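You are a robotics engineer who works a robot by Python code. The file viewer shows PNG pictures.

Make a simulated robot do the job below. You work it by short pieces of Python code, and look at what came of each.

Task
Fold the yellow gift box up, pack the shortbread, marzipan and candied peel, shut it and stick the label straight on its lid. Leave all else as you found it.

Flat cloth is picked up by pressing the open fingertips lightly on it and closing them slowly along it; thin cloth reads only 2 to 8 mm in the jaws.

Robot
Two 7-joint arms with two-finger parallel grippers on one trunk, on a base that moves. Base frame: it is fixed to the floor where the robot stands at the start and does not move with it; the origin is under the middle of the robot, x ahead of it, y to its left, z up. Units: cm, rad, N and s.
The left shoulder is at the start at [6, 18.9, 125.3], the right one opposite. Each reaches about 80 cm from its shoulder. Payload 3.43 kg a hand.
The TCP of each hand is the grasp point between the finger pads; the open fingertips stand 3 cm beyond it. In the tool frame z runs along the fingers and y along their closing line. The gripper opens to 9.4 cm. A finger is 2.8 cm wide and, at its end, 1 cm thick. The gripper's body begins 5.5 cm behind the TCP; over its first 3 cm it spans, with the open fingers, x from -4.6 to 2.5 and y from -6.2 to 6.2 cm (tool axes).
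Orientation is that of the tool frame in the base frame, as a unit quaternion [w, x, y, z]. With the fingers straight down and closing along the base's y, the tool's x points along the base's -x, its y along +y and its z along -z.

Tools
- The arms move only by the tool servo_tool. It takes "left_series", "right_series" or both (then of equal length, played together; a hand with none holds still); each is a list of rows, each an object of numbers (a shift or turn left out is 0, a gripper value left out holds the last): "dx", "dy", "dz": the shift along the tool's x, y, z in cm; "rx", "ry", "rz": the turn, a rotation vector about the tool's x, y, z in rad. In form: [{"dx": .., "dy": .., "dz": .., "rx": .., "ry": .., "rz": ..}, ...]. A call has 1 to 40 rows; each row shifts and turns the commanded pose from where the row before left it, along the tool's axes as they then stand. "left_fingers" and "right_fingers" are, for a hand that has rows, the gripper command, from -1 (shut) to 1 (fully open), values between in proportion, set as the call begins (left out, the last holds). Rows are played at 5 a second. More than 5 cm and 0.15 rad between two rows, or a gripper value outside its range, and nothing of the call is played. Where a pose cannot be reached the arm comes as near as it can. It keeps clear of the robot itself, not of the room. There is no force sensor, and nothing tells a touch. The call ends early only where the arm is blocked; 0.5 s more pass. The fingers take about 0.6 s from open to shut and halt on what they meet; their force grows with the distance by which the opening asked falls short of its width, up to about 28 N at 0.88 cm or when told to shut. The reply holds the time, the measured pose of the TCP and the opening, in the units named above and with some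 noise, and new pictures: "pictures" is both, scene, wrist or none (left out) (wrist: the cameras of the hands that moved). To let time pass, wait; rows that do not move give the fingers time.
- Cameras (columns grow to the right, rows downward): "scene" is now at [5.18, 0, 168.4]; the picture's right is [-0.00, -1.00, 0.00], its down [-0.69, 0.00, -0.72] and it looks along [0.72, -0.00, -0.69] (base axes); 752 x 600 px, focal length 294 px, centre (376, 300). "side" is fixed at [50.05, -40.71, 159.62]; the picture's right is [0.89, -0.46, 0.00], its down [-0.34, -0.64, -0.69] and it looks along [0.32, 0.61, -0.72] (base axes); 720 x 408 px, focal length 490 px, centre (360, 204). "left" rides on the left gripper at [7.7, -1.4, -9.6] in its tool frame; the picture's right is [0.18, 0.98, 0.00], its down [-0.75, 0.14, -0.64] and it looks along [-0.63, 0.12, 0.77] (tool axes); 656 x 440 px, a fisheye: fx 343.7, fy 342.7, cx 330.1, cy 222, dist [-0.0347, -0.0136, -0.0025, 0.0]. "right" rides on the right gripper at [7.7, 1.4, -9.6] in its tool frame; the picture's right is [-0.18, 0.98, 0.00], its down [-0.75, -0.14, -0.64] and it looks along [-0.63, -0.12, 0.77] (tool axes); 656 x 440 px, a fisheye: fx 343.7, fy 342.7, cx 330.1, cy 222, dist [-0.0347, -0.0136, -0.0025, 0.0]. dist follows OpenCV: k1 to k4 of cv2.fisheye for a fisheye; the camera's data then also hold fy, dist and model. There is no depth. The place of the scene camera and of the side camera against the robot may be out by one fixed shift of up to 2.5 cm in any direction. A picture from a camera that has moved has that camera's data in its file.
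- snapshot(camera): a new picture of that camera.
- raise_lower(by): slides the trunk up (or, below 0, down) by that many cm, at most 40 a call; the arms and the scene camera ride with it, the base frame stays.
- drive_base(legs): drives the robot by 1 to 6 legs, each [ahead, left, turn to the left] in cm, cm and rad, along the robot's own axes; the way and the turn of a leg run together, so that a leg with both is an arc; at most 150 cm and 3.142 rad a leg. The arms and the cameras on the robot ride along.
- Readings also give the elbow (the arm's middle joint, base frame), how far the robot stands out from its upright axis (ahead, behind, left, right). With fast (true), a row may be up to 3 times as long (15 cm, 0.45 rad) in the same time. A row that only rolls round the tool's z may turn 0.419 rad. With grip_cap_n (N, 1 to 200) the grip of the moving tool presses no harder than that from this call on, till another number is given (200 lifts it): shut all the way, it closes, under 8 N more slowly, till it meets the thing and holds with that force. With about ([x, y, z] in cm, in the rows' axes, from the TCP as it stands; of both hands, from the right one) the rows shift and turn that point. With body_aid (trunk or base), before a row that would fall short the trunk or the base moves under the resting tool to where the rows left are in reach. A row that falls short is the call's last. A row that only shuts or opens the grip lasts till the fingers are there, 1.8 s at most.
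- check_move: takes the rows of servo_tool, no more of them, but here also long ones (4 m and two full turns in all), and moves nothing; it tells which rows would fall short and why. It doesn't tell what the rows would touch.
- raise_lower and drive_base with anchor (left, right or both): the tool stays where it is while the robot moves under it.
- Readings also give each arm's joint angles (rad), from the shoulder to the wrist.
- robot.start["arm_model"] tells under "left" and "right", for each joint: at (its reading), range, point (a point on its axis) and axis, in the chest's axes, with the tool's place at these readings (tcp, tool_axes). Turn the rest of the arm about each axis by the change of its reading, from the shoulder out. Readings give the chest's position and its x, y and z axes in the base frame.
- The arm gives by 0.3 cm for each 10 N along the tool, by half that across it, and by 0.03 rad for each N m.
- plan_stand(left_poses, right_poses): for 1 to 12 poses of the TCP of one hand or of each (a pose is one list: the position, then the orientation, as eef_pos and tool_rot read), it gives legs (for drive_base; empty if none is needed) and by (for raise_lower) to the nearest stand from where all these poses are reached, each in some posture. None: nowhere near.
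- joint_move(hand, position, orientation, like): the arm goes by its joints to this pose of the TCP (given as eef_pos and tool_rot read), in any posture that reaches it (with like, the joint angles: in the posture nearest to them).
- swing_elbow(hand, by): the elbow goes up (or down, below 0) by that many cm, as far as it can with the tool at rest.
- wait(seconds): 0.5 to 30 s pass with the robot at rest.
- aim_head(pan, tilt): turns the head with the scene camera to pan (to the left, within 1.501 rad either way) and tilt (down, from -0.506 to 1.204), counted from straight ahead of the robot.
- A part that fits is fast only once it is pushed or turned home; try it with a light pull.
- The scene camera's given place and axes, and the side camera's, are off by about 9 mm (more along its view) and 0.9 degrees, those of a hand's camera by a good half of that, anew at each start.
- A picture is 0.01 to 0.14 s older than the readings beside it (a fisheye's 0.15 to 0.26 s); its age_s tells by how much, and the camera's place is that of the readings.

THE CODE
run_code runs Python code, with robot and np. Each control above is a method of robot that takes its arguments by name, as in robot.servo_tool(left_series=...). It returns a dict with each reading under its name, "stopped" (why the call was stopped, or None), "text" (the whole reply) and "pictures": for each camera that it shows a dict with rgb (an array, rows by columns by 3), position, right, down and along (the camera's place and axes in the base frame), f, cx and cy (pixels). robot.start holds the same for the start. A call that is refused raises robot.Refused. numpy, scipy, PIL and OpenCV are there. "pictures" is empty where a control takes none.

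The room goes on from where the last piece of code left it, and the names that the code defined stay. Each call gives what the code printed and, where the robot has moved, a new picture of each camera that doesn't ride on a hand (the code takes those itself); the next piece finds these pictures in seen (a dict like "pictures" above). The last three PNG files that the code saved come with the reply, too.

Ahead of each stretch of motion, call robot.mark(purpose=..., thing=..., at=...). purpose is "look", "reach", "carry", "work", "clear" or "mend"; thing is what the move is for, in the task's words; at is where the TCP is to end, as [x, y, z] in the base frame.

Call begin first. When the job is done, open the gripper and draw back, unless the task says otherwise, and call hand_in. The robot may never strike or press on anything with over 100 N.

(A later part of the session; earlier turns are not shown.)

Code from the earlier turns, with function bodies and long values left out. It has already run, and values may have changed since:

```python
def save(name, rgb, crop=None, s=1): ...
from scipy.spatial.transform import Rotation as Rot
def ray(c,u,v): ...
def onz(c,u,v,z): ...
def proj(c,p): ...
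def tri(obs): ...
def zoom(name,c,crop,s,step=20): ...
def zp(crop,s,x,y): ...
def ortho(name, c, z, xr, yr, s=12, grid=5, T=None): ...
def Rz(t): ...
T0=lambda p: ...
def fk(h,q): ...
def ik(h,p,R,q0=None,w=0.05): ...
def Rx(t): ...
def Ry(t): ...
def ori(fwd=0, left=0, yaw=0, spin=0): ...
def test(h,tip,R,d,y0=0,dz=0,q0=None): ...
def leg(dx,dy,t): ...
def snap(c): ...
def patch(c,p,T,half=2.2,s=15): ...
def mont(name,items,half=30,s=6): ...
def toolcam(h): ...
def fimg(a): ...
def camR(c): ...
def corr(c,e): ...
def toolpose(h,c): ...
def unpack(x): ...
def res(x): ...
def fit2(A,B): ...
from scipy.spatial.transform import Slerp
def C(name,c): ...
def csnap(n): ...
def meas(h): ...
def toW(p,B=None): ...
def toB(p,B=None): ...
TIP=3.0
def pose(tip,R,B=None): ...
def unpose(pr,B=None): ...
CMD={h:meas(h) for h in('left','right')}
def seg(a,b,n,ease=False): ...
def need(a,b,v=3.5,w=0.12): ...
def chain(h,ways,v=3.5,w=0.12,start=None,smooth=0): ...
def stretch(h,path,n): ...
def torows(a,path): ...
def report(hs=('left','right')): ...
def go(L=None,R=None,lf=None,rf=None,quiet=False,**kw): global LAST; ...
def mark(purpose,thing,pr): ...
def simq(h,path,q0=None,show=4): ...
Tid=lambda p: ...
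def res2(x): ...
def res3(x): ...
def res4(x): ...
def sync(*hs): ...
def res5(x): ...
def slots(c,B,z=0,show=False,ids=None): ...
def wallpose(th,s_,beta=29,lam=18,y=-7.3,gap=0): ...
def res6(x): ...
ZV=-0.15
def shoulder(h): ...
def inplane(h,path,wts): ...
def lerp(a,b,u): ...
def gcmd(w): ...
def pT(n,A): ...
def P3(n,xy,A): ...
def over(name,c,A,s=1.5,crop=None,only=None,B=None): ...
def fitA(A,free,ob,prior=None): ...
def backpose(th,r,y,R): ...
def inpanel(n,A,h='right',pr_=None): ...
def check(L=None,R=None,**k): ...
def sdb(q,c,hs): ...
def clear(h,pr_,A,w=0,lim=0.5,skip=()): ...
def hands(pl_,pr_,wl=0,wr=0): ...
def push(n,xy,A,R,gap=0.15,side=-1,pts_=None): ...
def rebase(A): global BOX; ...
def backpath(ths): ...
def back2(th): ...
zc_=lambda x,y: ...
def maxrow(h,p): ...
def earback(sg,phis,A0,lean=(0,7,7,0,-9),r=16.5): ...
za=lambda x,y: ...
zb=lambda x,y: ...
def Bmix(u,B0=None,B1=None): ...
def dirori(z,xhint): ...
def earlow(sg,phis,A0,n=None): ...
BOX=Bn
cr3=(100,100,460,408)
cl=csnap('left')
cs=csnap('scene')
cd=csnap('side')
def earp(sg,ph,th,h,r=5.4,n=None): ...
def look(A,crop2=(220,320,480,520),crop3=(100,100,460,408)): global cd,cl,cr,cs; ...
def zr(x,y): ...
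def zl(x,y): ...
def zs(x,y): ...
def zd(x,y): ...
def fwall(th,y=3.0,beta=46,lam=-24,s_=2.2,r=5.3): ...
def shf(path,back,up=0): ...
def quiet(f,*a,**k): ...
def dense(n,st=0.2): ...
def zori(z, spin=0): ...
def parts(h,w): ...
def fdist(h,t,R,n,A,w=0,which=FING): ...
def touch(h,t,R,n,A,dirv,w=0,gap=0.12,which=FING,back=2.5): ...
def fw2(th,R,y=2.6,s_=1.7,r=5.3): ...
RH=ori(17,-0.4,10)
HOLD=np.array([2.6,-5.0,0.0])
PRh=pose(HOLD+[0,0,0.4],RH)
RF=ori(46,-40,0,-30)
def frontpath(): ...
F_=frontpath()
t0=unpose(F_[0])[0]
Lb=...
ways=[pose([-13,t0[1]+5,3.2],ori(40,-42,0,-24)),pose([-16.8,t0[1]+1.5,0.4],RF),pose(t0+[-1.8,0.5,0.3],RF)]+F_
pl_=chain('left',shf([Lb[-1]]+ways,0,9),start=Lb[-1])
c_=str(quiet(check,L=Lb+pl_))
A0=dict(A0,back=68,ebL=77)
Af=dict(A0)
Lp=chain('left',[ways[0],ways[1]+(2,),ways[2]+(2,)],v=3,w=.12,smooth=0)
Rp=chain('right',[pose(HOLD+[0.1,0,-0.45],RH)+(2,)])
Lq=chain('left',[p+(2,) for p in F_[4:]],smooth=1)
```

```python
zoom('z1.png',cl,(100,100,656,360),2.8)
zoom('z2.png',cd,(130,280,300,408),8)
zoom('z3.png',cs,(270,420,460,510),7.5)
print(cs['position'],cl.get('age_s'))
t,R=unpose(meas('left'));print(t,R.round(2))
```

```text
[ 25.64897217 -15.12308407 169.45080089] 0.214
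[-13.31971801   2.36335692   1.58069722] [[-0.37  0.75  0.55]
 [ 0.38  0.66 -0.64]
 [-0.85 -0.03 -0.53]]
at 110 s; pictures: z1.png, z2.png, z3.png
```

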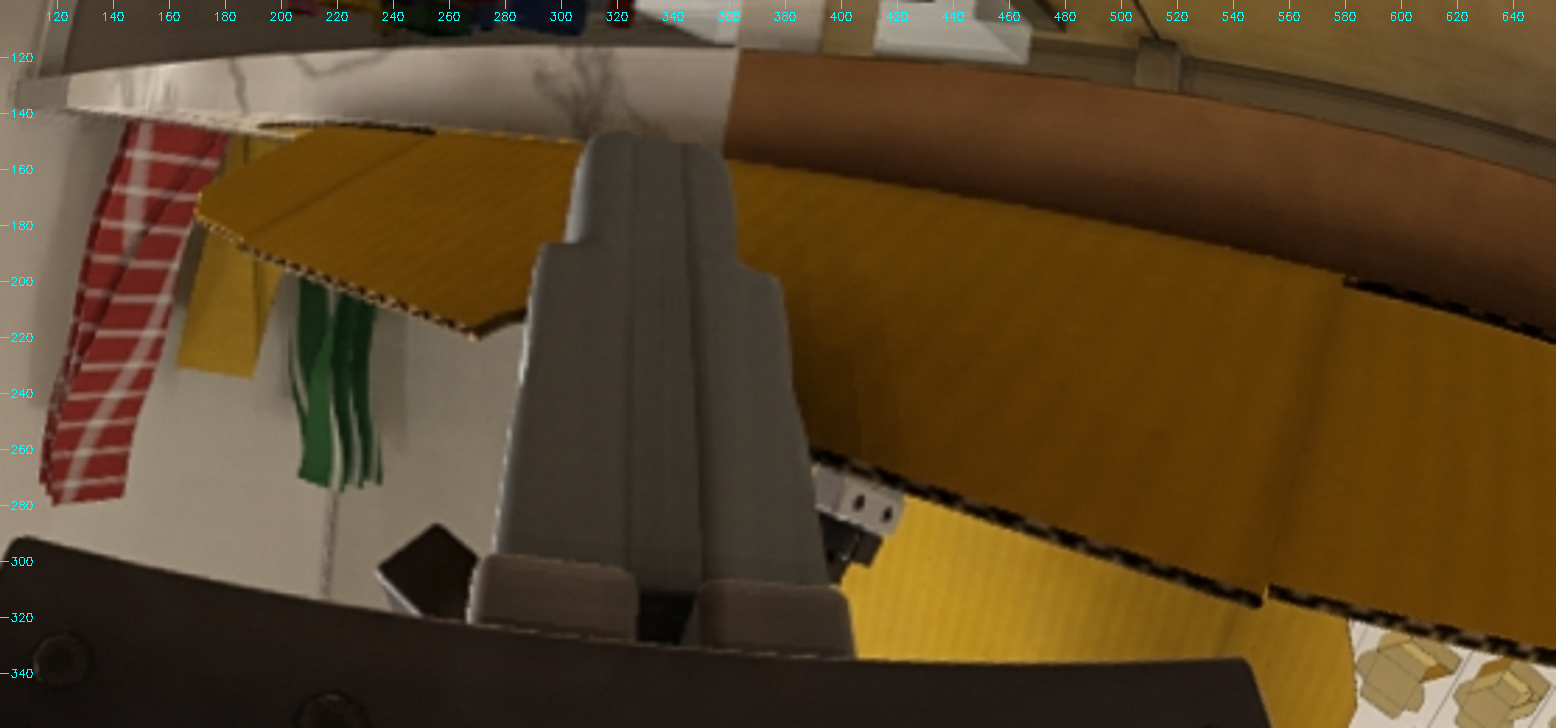

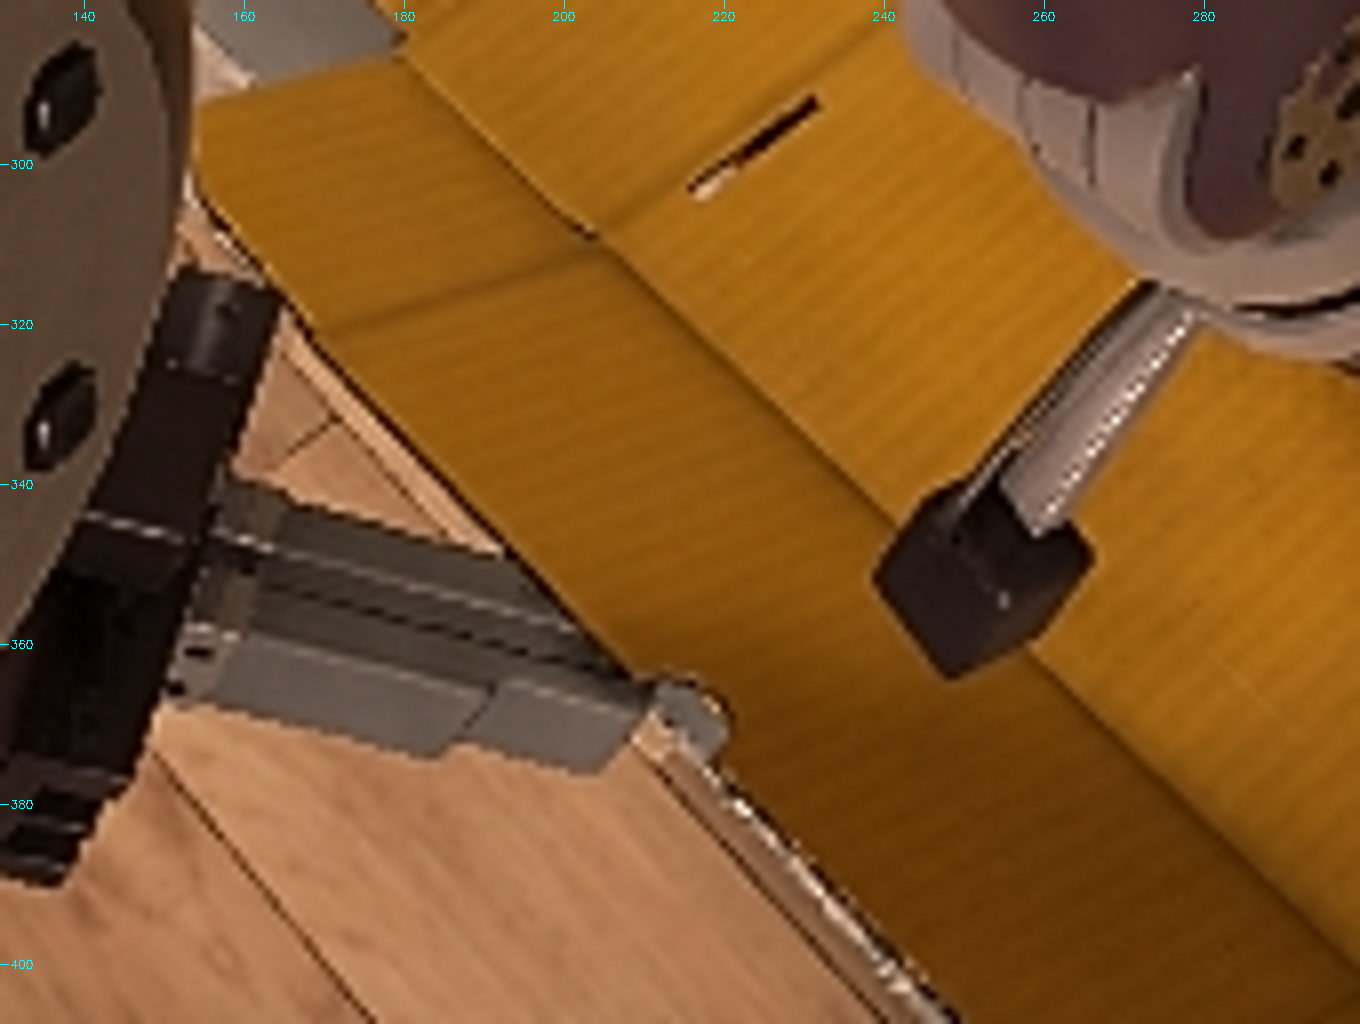

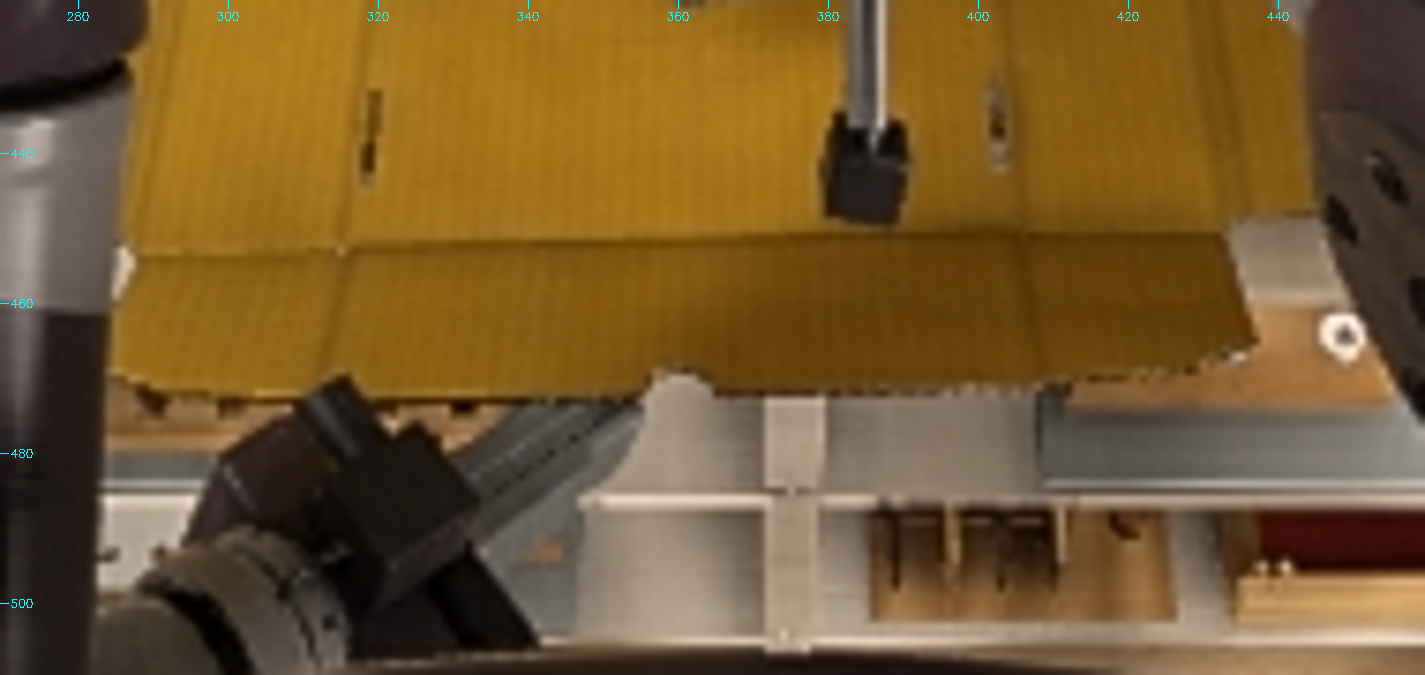

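```python
z1=lambda x,y:zp((100,100,656,360),2.8,x,y);z2=lambda x,y:zp((130,280,300,408),8,x,y);z3=lambda x,y:zp((270,420,460,510),7.5,x,y)
ob=[(cl,'front',(-14.65,11.3),z1(1260,603)),(cl,'front',(-14.65,-1.1),z1(478,335)),(cl,'front',(-7.6,11.6),z1(1343,277)),(cl,'efR',(-12.9,-18.55),z1(197,215)),
(cd,'front',(-14.65,11.3),z2(312,345)),(cd,'base',(-7.6,11.6),z2(595,240)),(cd,'front',(-14.65,-1.1),z2(712,765)),(cd,'efL',(-7.9,18.55),z2(398,52)),(cd,'base',(-4,11.08),z2(753,145)),
(cs,'base',(-7.6,11.6),z3(342,250)),(cs,'efR',(-12.9,-18.55),z3(1257,345)),(cs,'efR',(-7.9,-18.55),z3(1226,235)),(cs,'front',(-13.6,0),z3(680,372)),
(cd,'lid',(29.4,-10.6),zd(886,365)),(cd,'flapR',(26.6,-16.8),zd(944,505)),(cd,'ebR',(7.9,-18.55),zd(917,780)),(cd,'ebR',(12.9,-18.55),zd(942,715)),(cd,'inR',(7.1,-26.35),zd(1034,888)),(cd,'base',(-4,-11.08),zd(652,852)),(cd,'base',(4,-11.08),zd(763,741))]
A1=fitA(dict(A0,front=35,pivot=7.6,tilt=0),['x','y','yaw','tilt','front','back'],ob)
p,res=tri([(cd,*z2(275,292)),(cs,*z3(348,378))]);pm,Rm=meas('left');print('rail corner tool',((p-pm)@Rm).round(1),res,'box',toB(p).round(1))
Rp_,tp_=pT('front',A1);print('in wall coords',((toB(p)-tp_)@Rp_).round(1))
print(clear('left',meas('left'),A1,0,1.5));print(inpanel('front',A1,'left'))
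# rail size from the right camera / earlier views
p2,res=tri([(cd,*z2(178,268)),(cs,*z3(297,402))]);print(((p2-pm)@Rm).round(1),res)
over('o1.png',cl,A1,2);over('o3.png',cd,A1,3,cr3);
```

```text
{'x': 0.25, 'y': 0.14, 'yaw': -0.46, 'tilt': -1.61, 'front': 31.75, 'back': 68.22} res [-2. -1.  2.  1.  4.  2.  4. -7. -1.  0. -0.  1. -1. -0. -2.  1. -0.  1.
  0. -0. -0. -1. -1. -0. -0. -0.  1.  2.  0.  1. -2.  2.  0. -0.  1.  1.
 -0.  0. -1.  0.]
rail corner tool [-2.5  4.7 -5.5] [0.15, 0.15] box [-13.5  10.    8. ]
in wall coords [-17.1   9.8   3.1]
['tip+/front 0.3', 'mid+/front -0.1', 'tip-/front 0.8', 'mid-/front 0.9']
[[-13.3   2.1  -2.2]
 [-13.8   1.9  -3.8]
 [-12.5   3.3  -3. ]
 [-14.2   1.   -1.4]
 [-12.9   2.3  -0.6]
 [-14.2   4.2  -0.1]]
[-2.2  4.9 -7.2] [0.06, 0.06]
at 110 s; pictures: o1.png, o3.png
```

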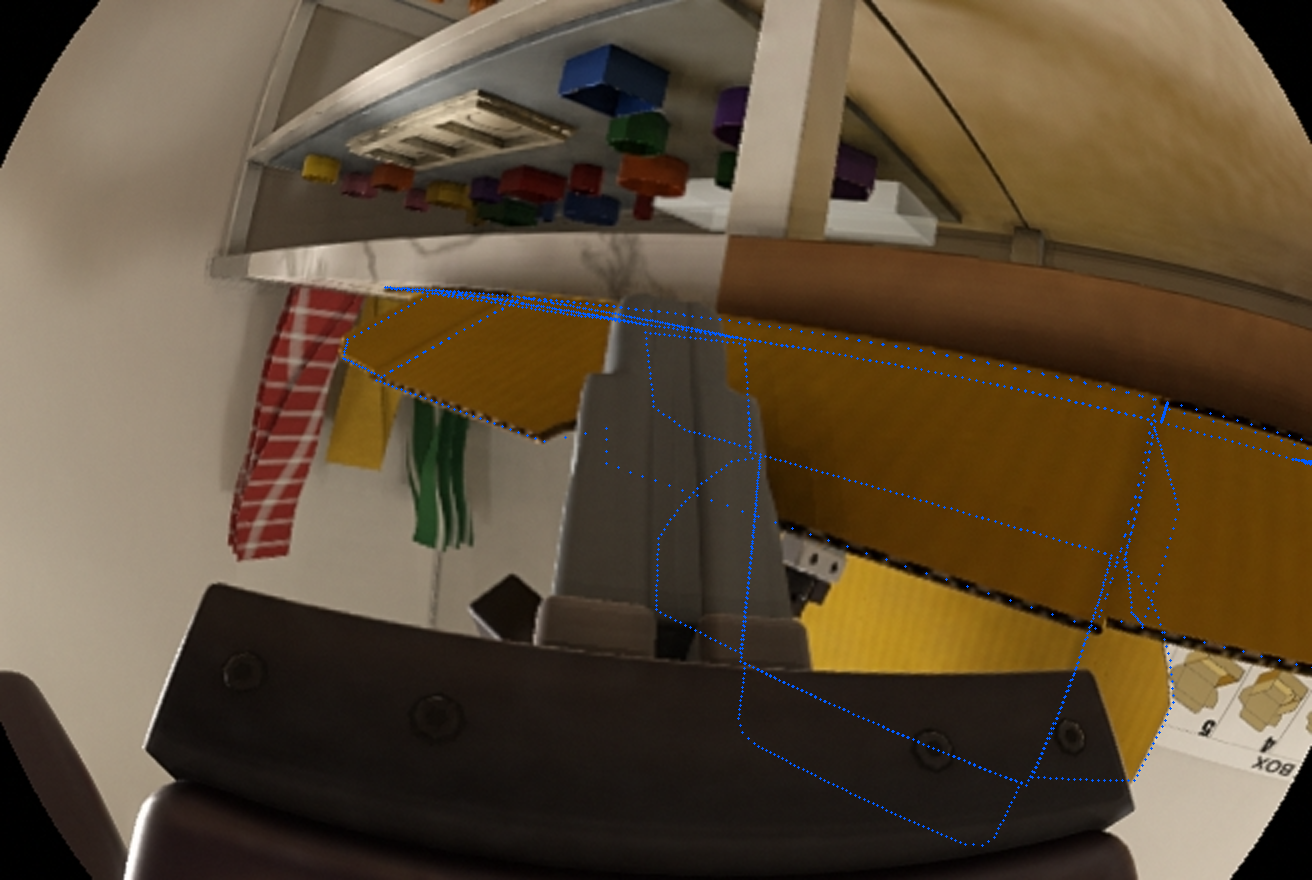

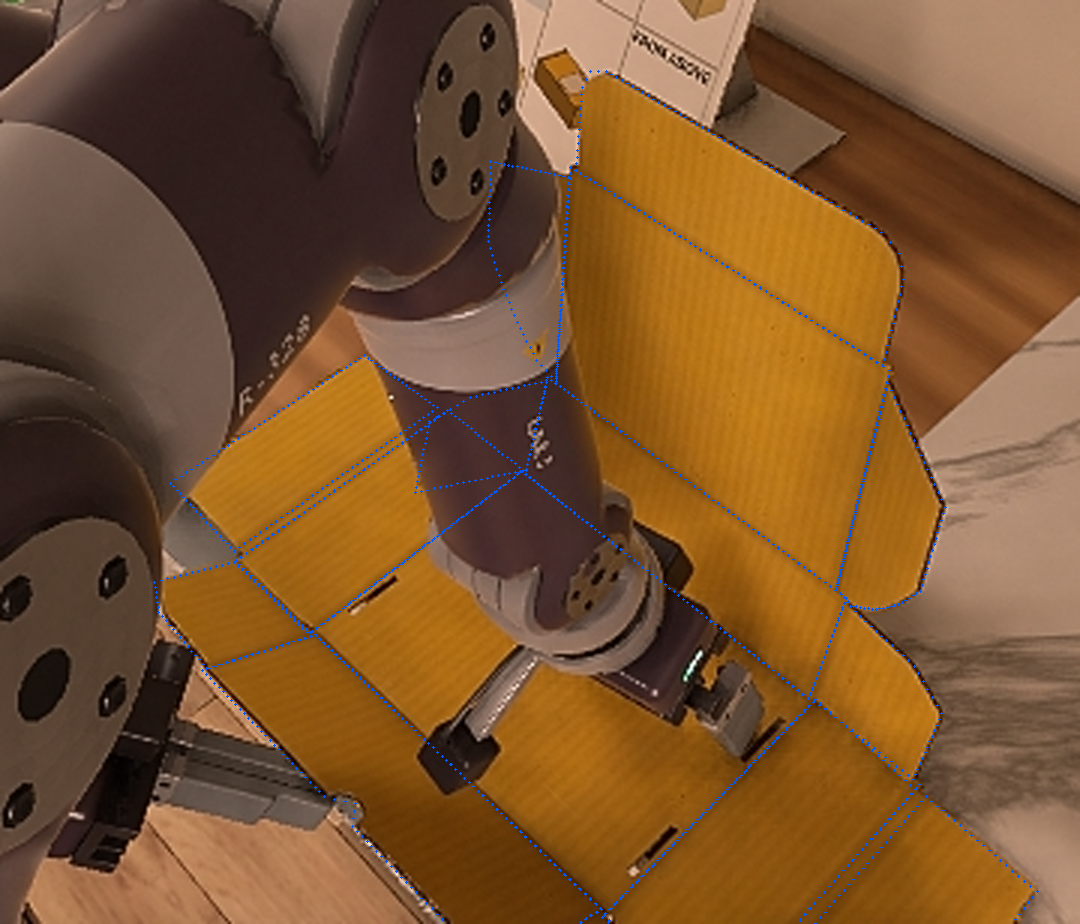

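```python
A0={k:v for k,v in rebase(A1).items() if k not in('tilt','pivot')};Af=dict(A0)
sync('left');CMDR_old=CMD['right']
def ease(h,path,n,soft=3,start=None):
    # resample a path by arc length with a soft start and end
    ps=[start or CMD[h]]+path;Pp=np.array([p[0] for p in ps]);Rs=Rot.from_matrix([p[1] for p in ps])
    tp=Pp+TIP*Rs.as_matrix()[:,:,2]
    d=np.maximum(np.linalg.norm(np.diff(tp,axis=0),axis=1),np.linalg.norm((Rs[1:]*Rs[:-1].inv()).as_rotvec(),axis=1)*20)+1e-6
    s=np.r_[0,np.cumsum(d)];wt=np.minimum(1,np.minimum(np.arange(1,n+1)/(soft+1),np.arange(n,0,-1)/2))
    u=np.minimum(np.cumsum(wt)/wt.sum()*s[-1],s[-1]);sl=Slerp(s,Rs);out=[]
    for x in u:
        R=sl(x).as_matrix();out.append((np.array([np.interp(x,s,tp[:,k]) for k in range(3)])-TIP*R[:,2],R))
    return out
F2=[fw2(th,RF,r=r,s_=2.3,y=2.3) for th,r in[(42,0),(50,5.7),(58,5.7),(66,5.6),(74,5.6)]]
print(unpose(CMD['left'])[0].round(2),[unpose(p)[0].round(2).tolist() for p in F2])
Lq=ease('left',F2,10);print(maxrow('left',Lq))
mark('work','front wall of the yellow gift box',Lq[-1])
go(Lq)
look(dict(A0,front=72))
```

```text
box in T [3.98 2.97 0.  ] 1.3
[-13.59   2.11   1.58] [[-12.68, 2.3, 1.42], [-12.69, 2.3, 3.02], [-12.05, 2.3, 3.79], [-11.4, 2.3, 4.29], [-10.63, 2.3, 4.81]]
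(np.float64(0.66), np.float64(0.004))
STOPPED stopped in row 5 (left hand): the arm was blocked; the commanded pose is now the measured one
clock: 111.6
left_eef_pos: [43.53, -1.32, 91.78]
left_tool_rot: [0.465, 0.204, 0.853, -0.125]
left_opening: 0.0
left_joint angles: [0.045, 1.319, 0.73, 2.032, -0.714, -1.688, -0.649]
left_elbow: [46.57, 13.94, 121.57]
right_eef_pos: [62.08, -4.59, 91.95]
right_tool_rot: [0.147, -0.261, 0.953, 0.044]
right_opening: 9.37
right_joint angles: [-0.456, 0.799, 0.62, 1.627, 0.328, -0.218, -0.077]
right_elbow: [52.41, -12.24, 138.14]
left joints allow a turn about the tool's z of: [2.443, -3.665]
trunk travel left (down, up): [-85.3, 13.7]
robot x, y, heading: [21.3, -16.0, 0.335]
stands out: [45.6, 26.2, 25.8, 27.6]
chest position: [21.38, -15.99, 128.01]
chest axes: [[0.9442, 0.3294, -0.0012], [-0.3294, 0.9442, -0.0005], [0.0009, 0.0009, 1.0]]
head pan, tilt: [-0.002, 0.764]
stopped in row 5 (left hand): the arm was blocked; the commanded pose is now the measured one
left tip [-12.93   2.45   1.94] err [-2.3   0.15 -2.87] rot [ 0.3  0.1 -0.1] open 0.0 q [ 0.04  1.32  0.73  2.03 -0.71 -1.69 -0.65]
right tip [ 2.79 -5.01  0.6 ] err [0.3  0.11 1.05] rot [ 0.9 -0.5 -0.4] open 9.37 q [-0.46  0.8   0.62  1.63  0.33 -0.22 -0.08]
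at 112 s; pictures: scene, side, o1.png, o2.png, o3.png
```

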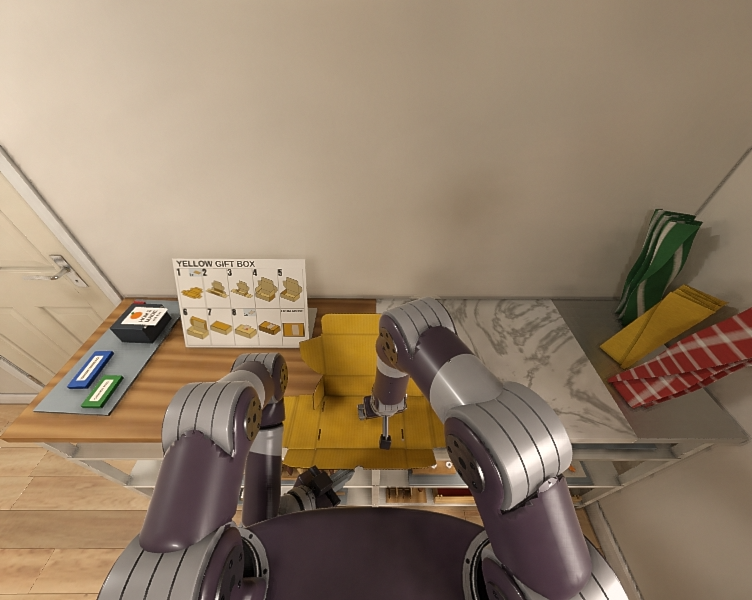

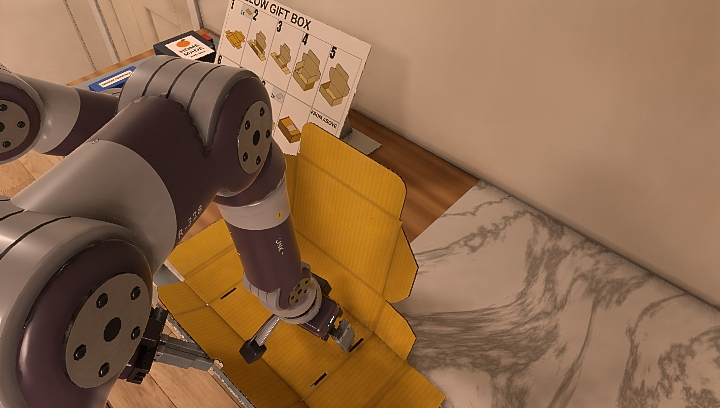

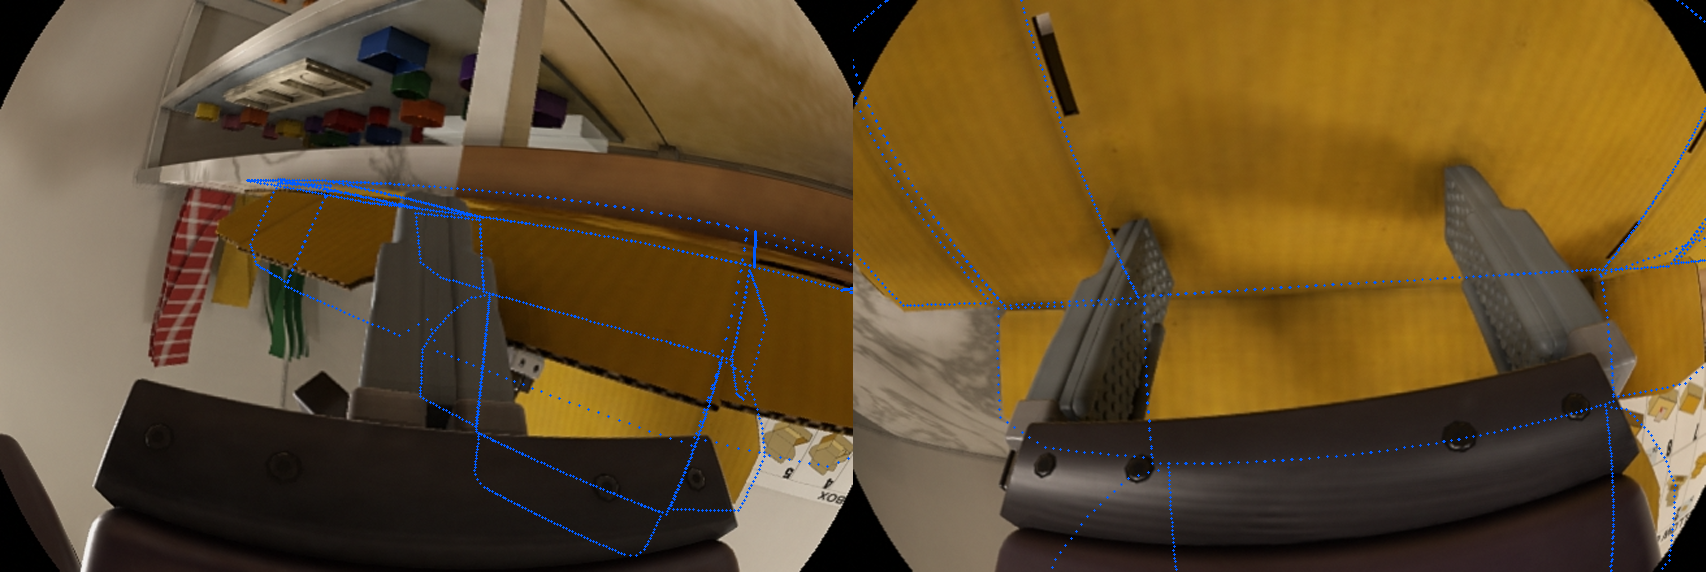

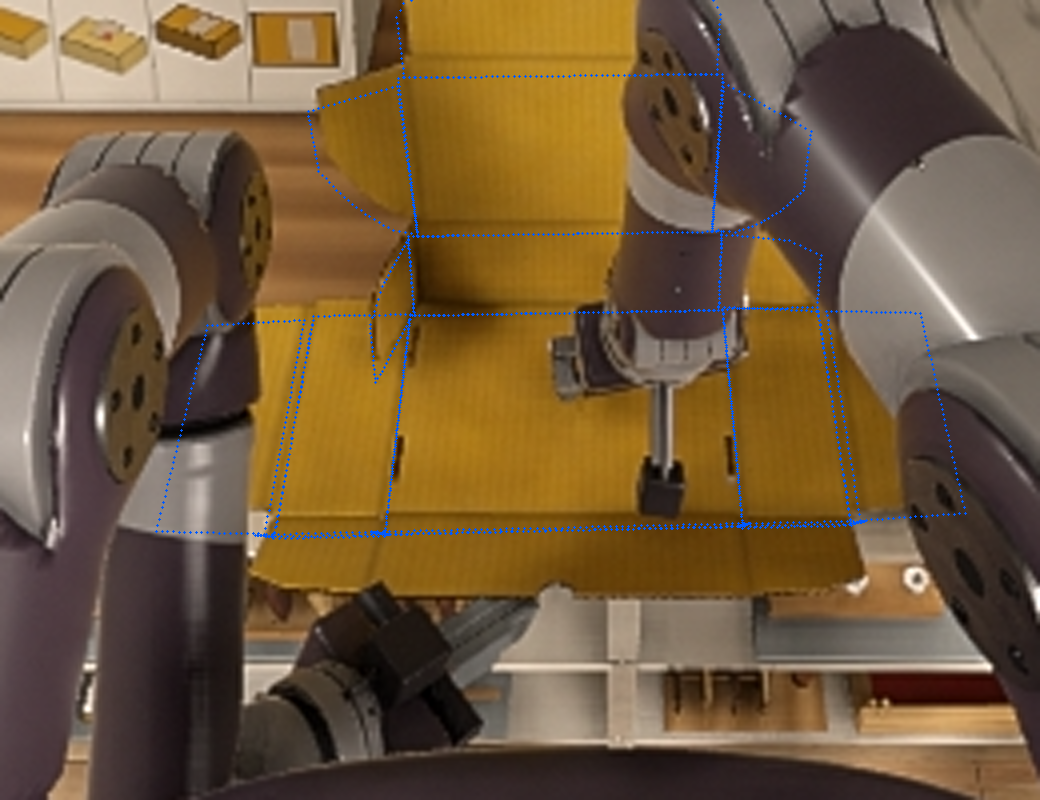

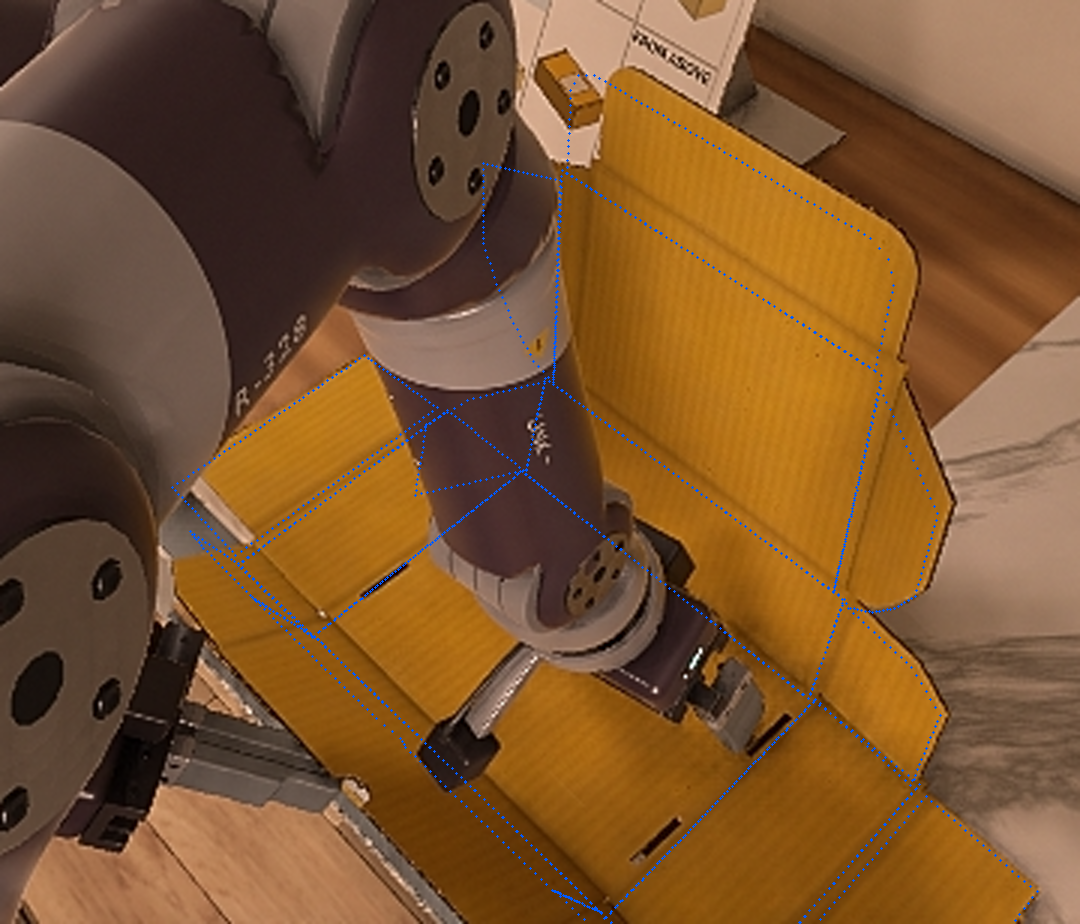

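```python
zoom('z1.png',cl,(100,100,656,360),2.8)
zoom('z2.png',cd,(130,250,340,408),7)
zoom('z3.png',cs,(270,390,460,490),7.5)
print(slots(cs,BOX,ZV)); print(slots(cd,BOX,ZV))
```

```text
box shift [1.04 0.15] turn -1.86 scale 1.032 n 2
{'o': array([59.43447433,  0.21256508, 88.46      ]), 't': np.float64(0.3302106753803664)}
slots found 0 []
None
at 112 s; pictures: z1.png, z2.png, z3.png
```

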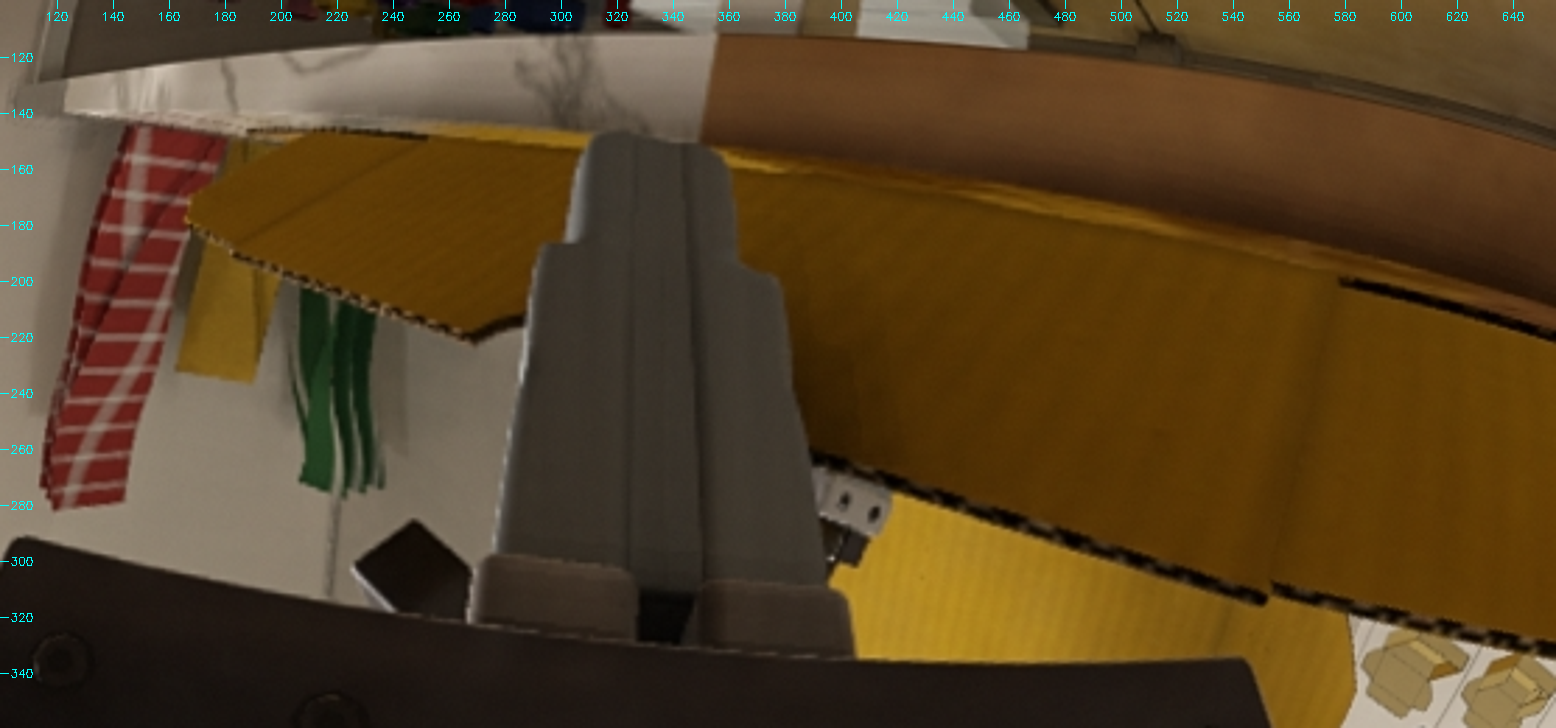

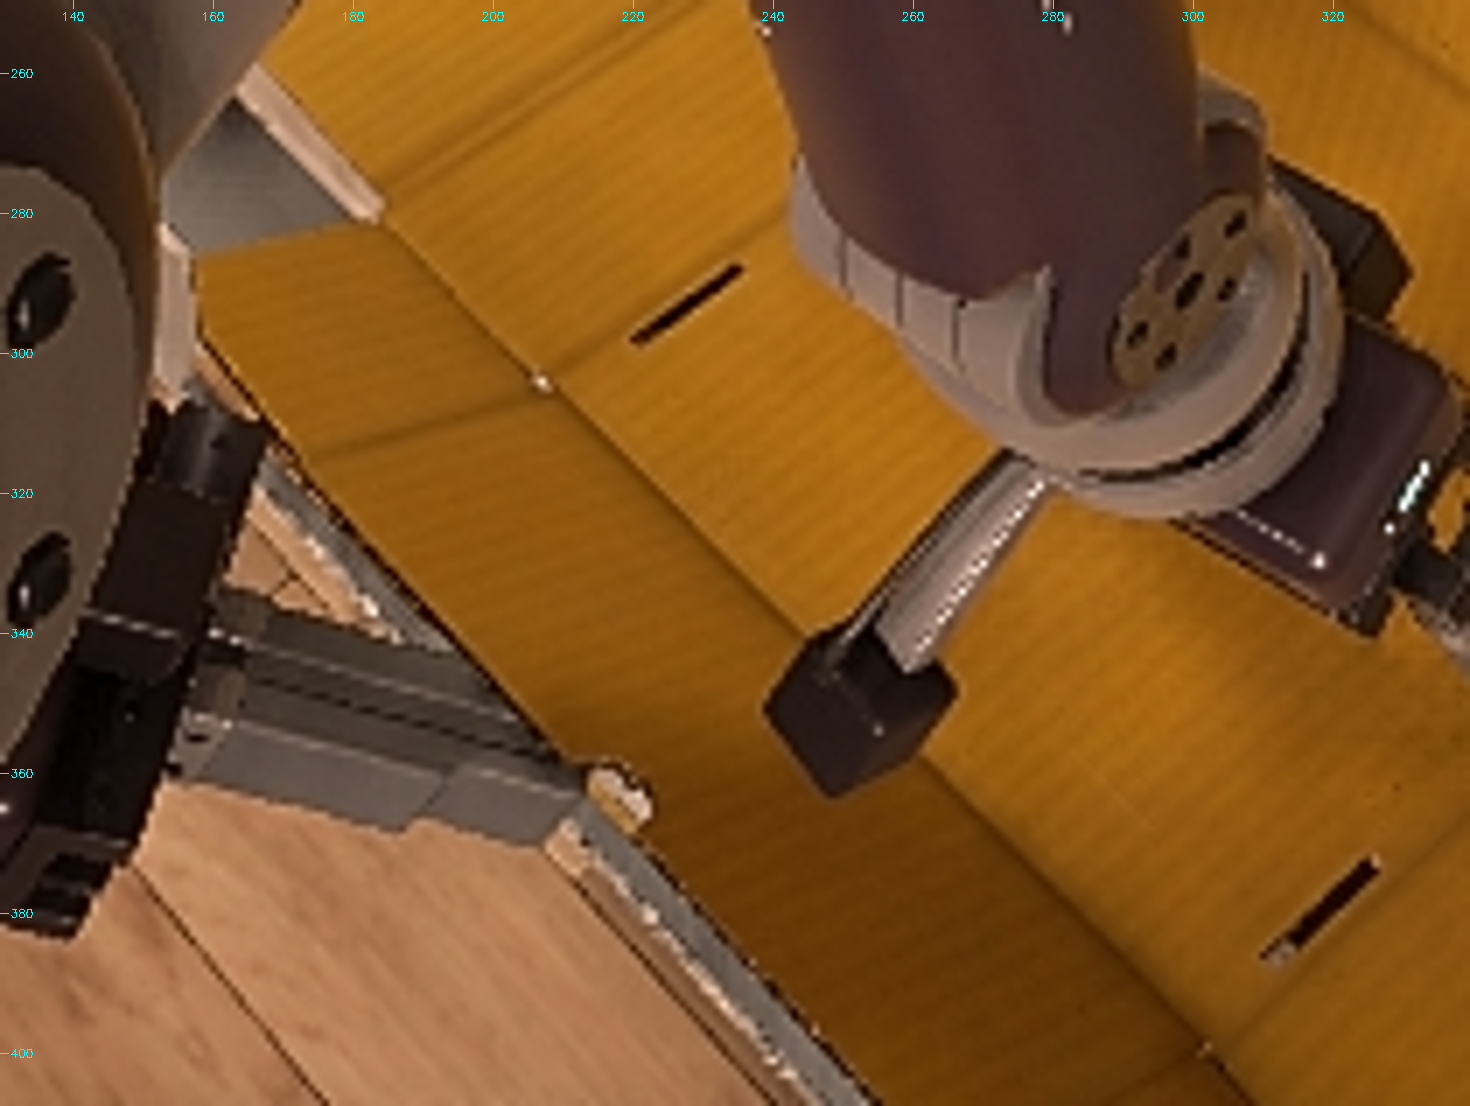

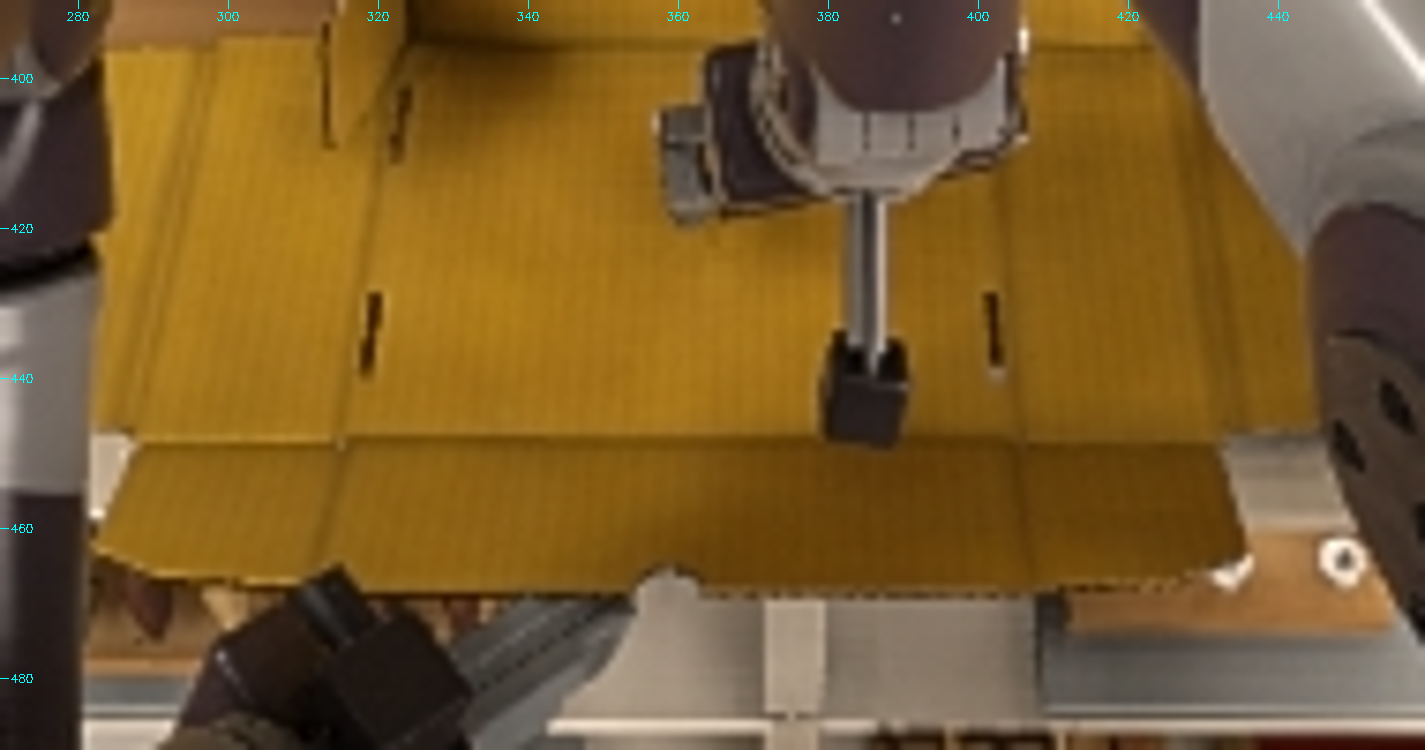

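```python
z2=lambda x,y:zp((130,250,340,408),7,x,y);z3=lambda x,y:zp((270,390,460,490),7.5,x,y)
ob=[(cl,'front',(-14.65,11.3),z1(1265,602)),(cl,'front',(-14.65,-1.1),z1(475,340)),(cl,'efR',(-12.9,-18.55),z1(188,217)),
(cd,'front',(-14.65,11.3),z2(300,468)),(cd,'base',(-7.6,11.6),z2(541,380)),(cd,'front',(-14.65,-1.1),z2(636,835)),(cd,'efL',(-7.9,18.55),z2(372,222)),(cd,'base',(-4,11.08),z2(686,305)),(cd,'base',(-4,-11.08),z2(1320,912)),(cd,'efL',(-12.9,18.55),z2(192,255)),
(cs,'base',(-7.6,11.6),z3(341,441)),(cs,'efR',(-12.9,-18.55),z3(1247,555)),(cs,'efR',(-7.9,-18.55),z3(1219,442)),(cs,'front',(-13.6,0),z3(670,570)),(cs,'base',(4,11.08),z3(401,123)),(cs,'base',(-4,11.08),z3(371,334)),(cs,'base',(-4,-11.08),z3(993,335)),
(cd,'lid',(29.4,-10.6),zd(902,362)),(cd,'flapR',(26.6,-16.8),zd(955,500)),(cd,'ebR',(7.9,-18.55),zd(920,782)),(cd,'ebR',(12.9,-18.55),zd(947,716)),(cd,'inR',(7.1,-26.35),zd(1038,890)),(cd,'base',(4,-11.08),zd(768,737))]
A1=fitA(dict(A0,front=31,pivot=7.6,tilt=-2,roll=0),['x','y','yaw','tilt','roll','front','back'],ob)
sync('left')
Bsave=BOX;_=rebase(A1)
def fw3(th,R,y=2.4,s_=2.0,r=5.5):
    A=dict(Af,front=th);Rp,tp=pT('front',A);z=R[:,2];beta=np.degrees(np.arctan2(z[0],-z[2]))
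    t=P3('front',(-7.6-r,y),A);return pose(touch('left',t,R,'front',A,Rp[:,2],back=5),R)
for beta,lam,spin in[(58,-48,12),(58,-52,15),(62,-52,15),(55,-46,12),(55,-50,15),(58,-48,0),(62,-50,-20),(66,-52,-20)]:
    R=ori(beta,lam,0,spin);Fs=[];bad=[]
    for th in(0,15,30,45,60,80):
        p=fw3(th,R,r=5.3);Fs.append(p);bad+=[(th,c) for c in clear('left',p,dict(Af,front=th),0,0.6) if c[:3] not in('tip',)]
    pl_=chain('left',Fs);print(beta,lam,spin,unpose(Fs[0])[0].round(1),bad,quiet(simq,'left',pl_[:9]).round(2),str(quiet(check,L=pl_))[:100])
for lean,X in[(8,0.2),(10,0.4),(5,0)]:
    p=pose([X,-4.2,0.2],ori(lean,0));print(lean,X,quiet(simq,'right',chain('right',[p],v=1)).round(2),clear('right',p,dict(Af,front=138),9.4,1.5,skip=('base',)))
BOX=Bsave
```

```text
{'x': 0.61, 'y': -0.05, 'yaw': -1.72, 'tilt': -4.52, 'roll': -0.71, 'front': 26.67, 'back': 70.06} res [-1. -2.  1.  4.  2. -1. -3. -0.  0. -0. -3.  0. -0. -1. -0. -0. -1. -0.
 -2.  1.  0. -1. -0. -0. -0.  0. -0. -0.  0.  1.  0. -0. -0. -0.  0.  1.
 -0.  0. -1.  1.  0. -1.  1.  2. -0. -0.]
box in T [4.59 2.93 0.  ] -0.4
58 -48 12 [-12.9   2.4  -3.4] [(0, 'mid+/front 0.5'), (0, 'root+/front 0.6'), (0, 'mid-/front 0.1'), (0, 'body/front -0.0'), (0, 'blk/front 0.6'), (0, 'body/efL 0.2'), (15, 'mid+/front 0.4'), (15, 'mid-/front 0.1'), (15, 'body/front 0.3'), (15, 'body/efL 0.3'), (30, 'mid+/front 0.3'), (30, 'mid-/front 0.1'), (30, 'body/efL 0.2'), (45, 'mid+/front 0.4'), (45, 'mid-/front 0.4'), (45, 'body/efL 0.5'), (60, 'mid+/front 0.6')] [ 0.37  1.44  0.61  1.95 -1.12 -1.53 -0.17] every row is in reach
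58 -52 15 [-12.9   2.4  -3.5] [(0, 'mid+/front 0.6'), (0, 'root+/front 0.6'), (0, 'mid-/front 0.1'), (0, 'body/front -0.0'), (0, 'blk/front -0.1'), (0, 'body/efL 0.2'), (0, 'blk/efL 0.2'), (15, 'mid+/front 0.6'), (15, 'mid-/front 0.1'), (15, 'body/front 0.2'), (15, 'body/efL 0.4'), (30, 'mid+/front 0.4'), (30, 'mid-/front 0.1'), (30, 'body/front 0.4'), (30, 'body/efL 0.3'), (45, 'mid+/front 0.4'), (45, 'mid-/front 0.4'), (45, 'body/efL 0.5'), (60, 'mid+/front 0.6')] [ 0.42  1.45  0.57  1.93 -1.22 -1.45 -0.08] every row is in reach
62 -52 15 [-12.9   2.4  -3.2] [(0, 'mid+/front 0.5'), (0, 'mid-/front 0.1'), (0, 'body/front 0.0'), (0, 'blk/front 0.1'), (0, 'body/efL 0.3'), (0, 'blk/efL 0.4'), (15, 'mid+/front 0.5'), (15, 'mid-/front 0.1'), (15, 'body/front 0.2'), (15, 'body/efL 0.4'), (30, 'mid+/front 0.3'), (30, 'mid-/front 0.1'), (30, 'body/front 0.5'), (30, 'body/efL 0.3'), (45, 'mid+/front 0.5'), (45, 'mid-/front 0.5'), (45, 'body/efL 0.6')] [ 0.44  1.48  0.58  1.89 -1.25 -1.48 -0.14] every row is in reach
55 -46 12 [-12.9   2.4  -3.6] [(0, 'mid+/front 0.5'), (0, 'mid-/front 0.1'), (0, 'body/front -0.0'), (0, 'body/efL 0.2'), (15, 'mid+/front 0.5'), (15, 'mid-/front 0.1'), (15, 'body/front 0.4'), (15, 'body/efL 0.4'), (30, 'mid+/front 0.3'), (30, 'mid-/front 0.1'), (30, 'body/efL 0.3'), (45, 'mid+/front 0.4'), (45, 'mid-/front 0.3')] [ 0.32  1.41  0.62  1.99 -1.04 -1.56 -0.13] every row is in reach
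55 -50 15 [-12.9   2.4  -3.7] [(0, 'mid+/front 0.6'), (0, 'root+/front 0.6'), (0, 'mid-/front 0.1'), (0, 'body/front -0.0'), (0, 'blk/front -0.0'), (0, 'body/efL 0.3'), (0, 'blk/efL 0.3'), (15, 'mid+/front 0.6'), (15, 'mid-/front 0.1'), (15, 'body/front 0.3'), (15, 'body/efL 0.4'), (30, 'mid+/front 0.4'), (30, 'mid-/front 0.1'), (30, 'body/front 0.5'), (30, 'body/efL 0.4'), (45, 'mid+/front 0.4'), (45, 'mid-/front 0.3'), (45, 'body/efL 0.6'), (60, 'mid+/front 0.6')] [ 0.39  1.43  0.58  1.97 -1.15 -1.47 -0.05] every row is in reach
58 -48 0 [-12.9   2.4  -3. ] [(0, 'mid+/front 0.1'), (0, 'root+/front 0.1'), (0, 'mid-/front 0.1'), (0, 'body/front -0.1'), (0, 'body/efL -0.7'), (15, 'mid+/front 0.1'), (15, 'mid-/front 0.1'), (15, 'body/front 0.3'), (15, 'body/efL -0.2'), (30, 'mid+/front 0.1'), (30, 'mid-/front 0.1'), (30, 'body/efL 0.2'), (45, 'mid+/front 0.3'), (45, 'mid-/front 0.5'), (60, 'mid+/front 0.5')] [ 0.3   1.32  0.6   2.   -1.07 -1.55 -0.3 ] every row is in reach
62 -50 -20 [-12.9   2.4  -3.3] [(0, 'mid+/front 0.1'), (0, 'root+/front 0.3'), (0, 'body/front -0.3'), (0, 'body/efL -0.7'), (15, 'mid+/front 0.1'), (15, 'body/front 0.2'), (15, 'body/efL -0.2'), (30, 'mid+/front 0.1'), (30, 'body/efL 0.2'), (45, 'mid+/front 0.1'), (60, 'mid+/front 0.4')] [ 0.34  1.33  0.64  1.93 -1.15 -1.54 -0.68] every row is in reach
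66 -52 -20 [-12.9   2.4  -3.1] [(0, 'mid+/front 0.1'), (0, 'root+/front 0.3'), (0, 'body/front -0.2'), (0, 'body/efL -0.8'), (15, 'mid+/front 0.1'), (15, 'body/front 0.2'), (15, 'body/efL -0.3'), (30, 'mid+/front 0.1'), (30, 'body/front 0.5'), (30, 'body/efL 0.1'), (45, 'mid+/front 0.2'), (45, 'body/efL 0.6'), (60, 'mid+/front 0.4')] [ 0.37  1.36  0.64  1.88 -1.22 -1.54 -0.72] every row is in reach
8 0.2 [-0.5   1.15 -0.05  1.94  1.18 -0.07 -0.69] ['mid+/front 0.5', 'mid-/front 0.5', 'mid-/efR 1.1']
10 0.4 [-0.5   1.05  0.15  1.85  0.94 -0.1  -0.44] ['mid+/front 0.6', 'mid-/front 0.6', 'mid-/efR 1.1']
5 0 [-0.48  1.22 -0.17  1.97  2.43 -0.06 -1.95] ['mid+/front 0.6', 'mid-/front 0.6', 'mid-/efR 1.1']
at 112 s; pictures: scene, side
```

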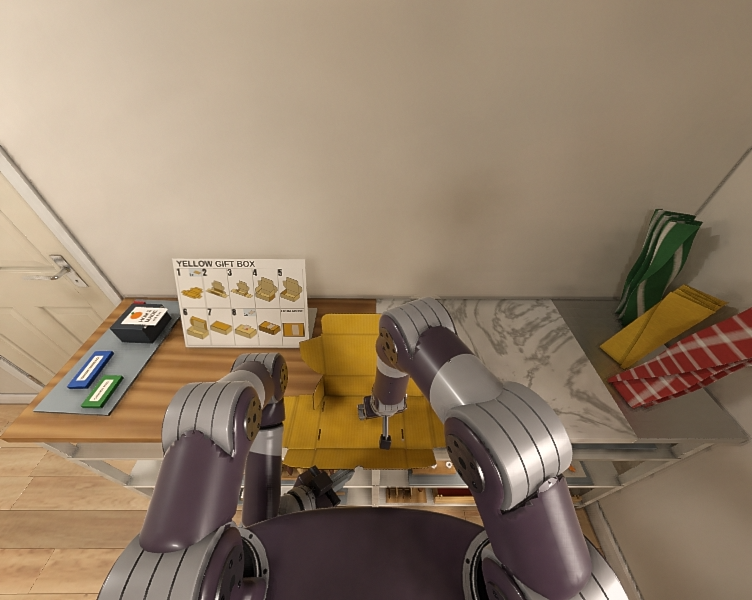

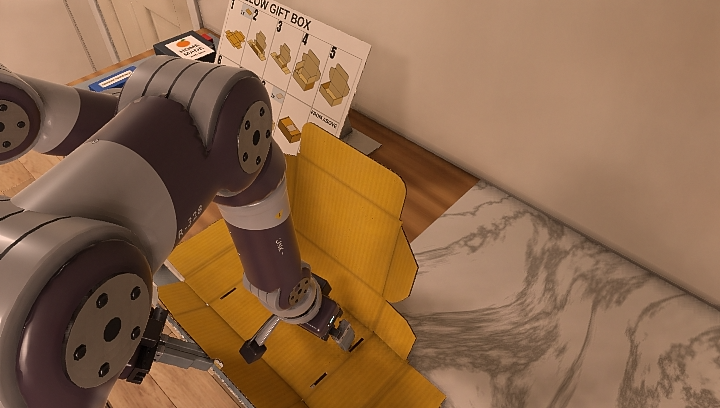

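```python
A0={k:v for k,v in rebase(A1).items() if k not in('tilt','pivot','roll')};Af=dict(A0)
sync('left','right')
tl,Rl=unpose(CMD['left']);tr,Rr=unpose(CMD['right']);print(tl,tr)
RH=ori(10.5,-0.2,0);HOLD=np.array([0.5,-4.2,0.0])
Lp=ease('left',[pose(tl+[-0.7,0,-1.5],Rl),pose(tl+[-1.4,0,-3.6],Rl)],5,soft=1)
Rp=[CMD['right']]*3+ease('right',[pose(tr+[0,0,0.5],Rr),pose(HOLD+[0,0,1.0],RH)],5,soft=1)
simq('right',Rp,show=2);print(maxrow('right',Rp),str(quiet(check,L=Lp,R=Rp))[:100])
mark('mend','front wall of the yellow gift box',Lp[-1])
go(Lp,Rp)
look(dict(A0,front=15))
```

```text
box in T [4.59 2.93 0.  ] -0.4
[-13.61248996   2.08955739   1.93621269] [ 2.33057516 -4.88788501  0.59501945]
1 [-0.46  0.81  0.61  1.62  0.34 -0.21 -0.09] 0.0 0.0 dq 0.00 wrist [ 36.  -4. -17.]
3 [-0.46  0.8   0.6   1.64  0.37 -0.2  -0.1 ] 0.0 0.0 dq 0.02 wrist [ 36.  -4. -16.]
5 [-0.49  0.9   0.4   1.74  0.67 -0.14 -0.26] 0.0 0.0 dq 0.16 wrist [ 37.  -2. -16.]
7 [-0.51  1.04  0.13  1.88  0.98 -0.11 -0.47] 0.0 0.0 dq 0.12 wrist [ 37.  -2. -15.]
(np.float64(0.5), np.float64(0.066)) every row is in reach
left tip [-15.01   1.92  -1.88] err [ 0.01 -0.17 -0.22] rot [ 0.  -0.1 -0. ] open 0.0 q [ 0.05  1.46  0.74  1.89 -0.72 -1.69 -0.66]
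right tip [ 0.4  -4.14  0.79] err [-0.1   0.06 -0.21] rot [-0.2  0.1  0.3] open 9.41 q [-0.51  1.01  0.19  1.85  0.94 -0.12 -0.44]
at 115 s; pictures: scene, side, o1.png, o2.png, o3.png
```

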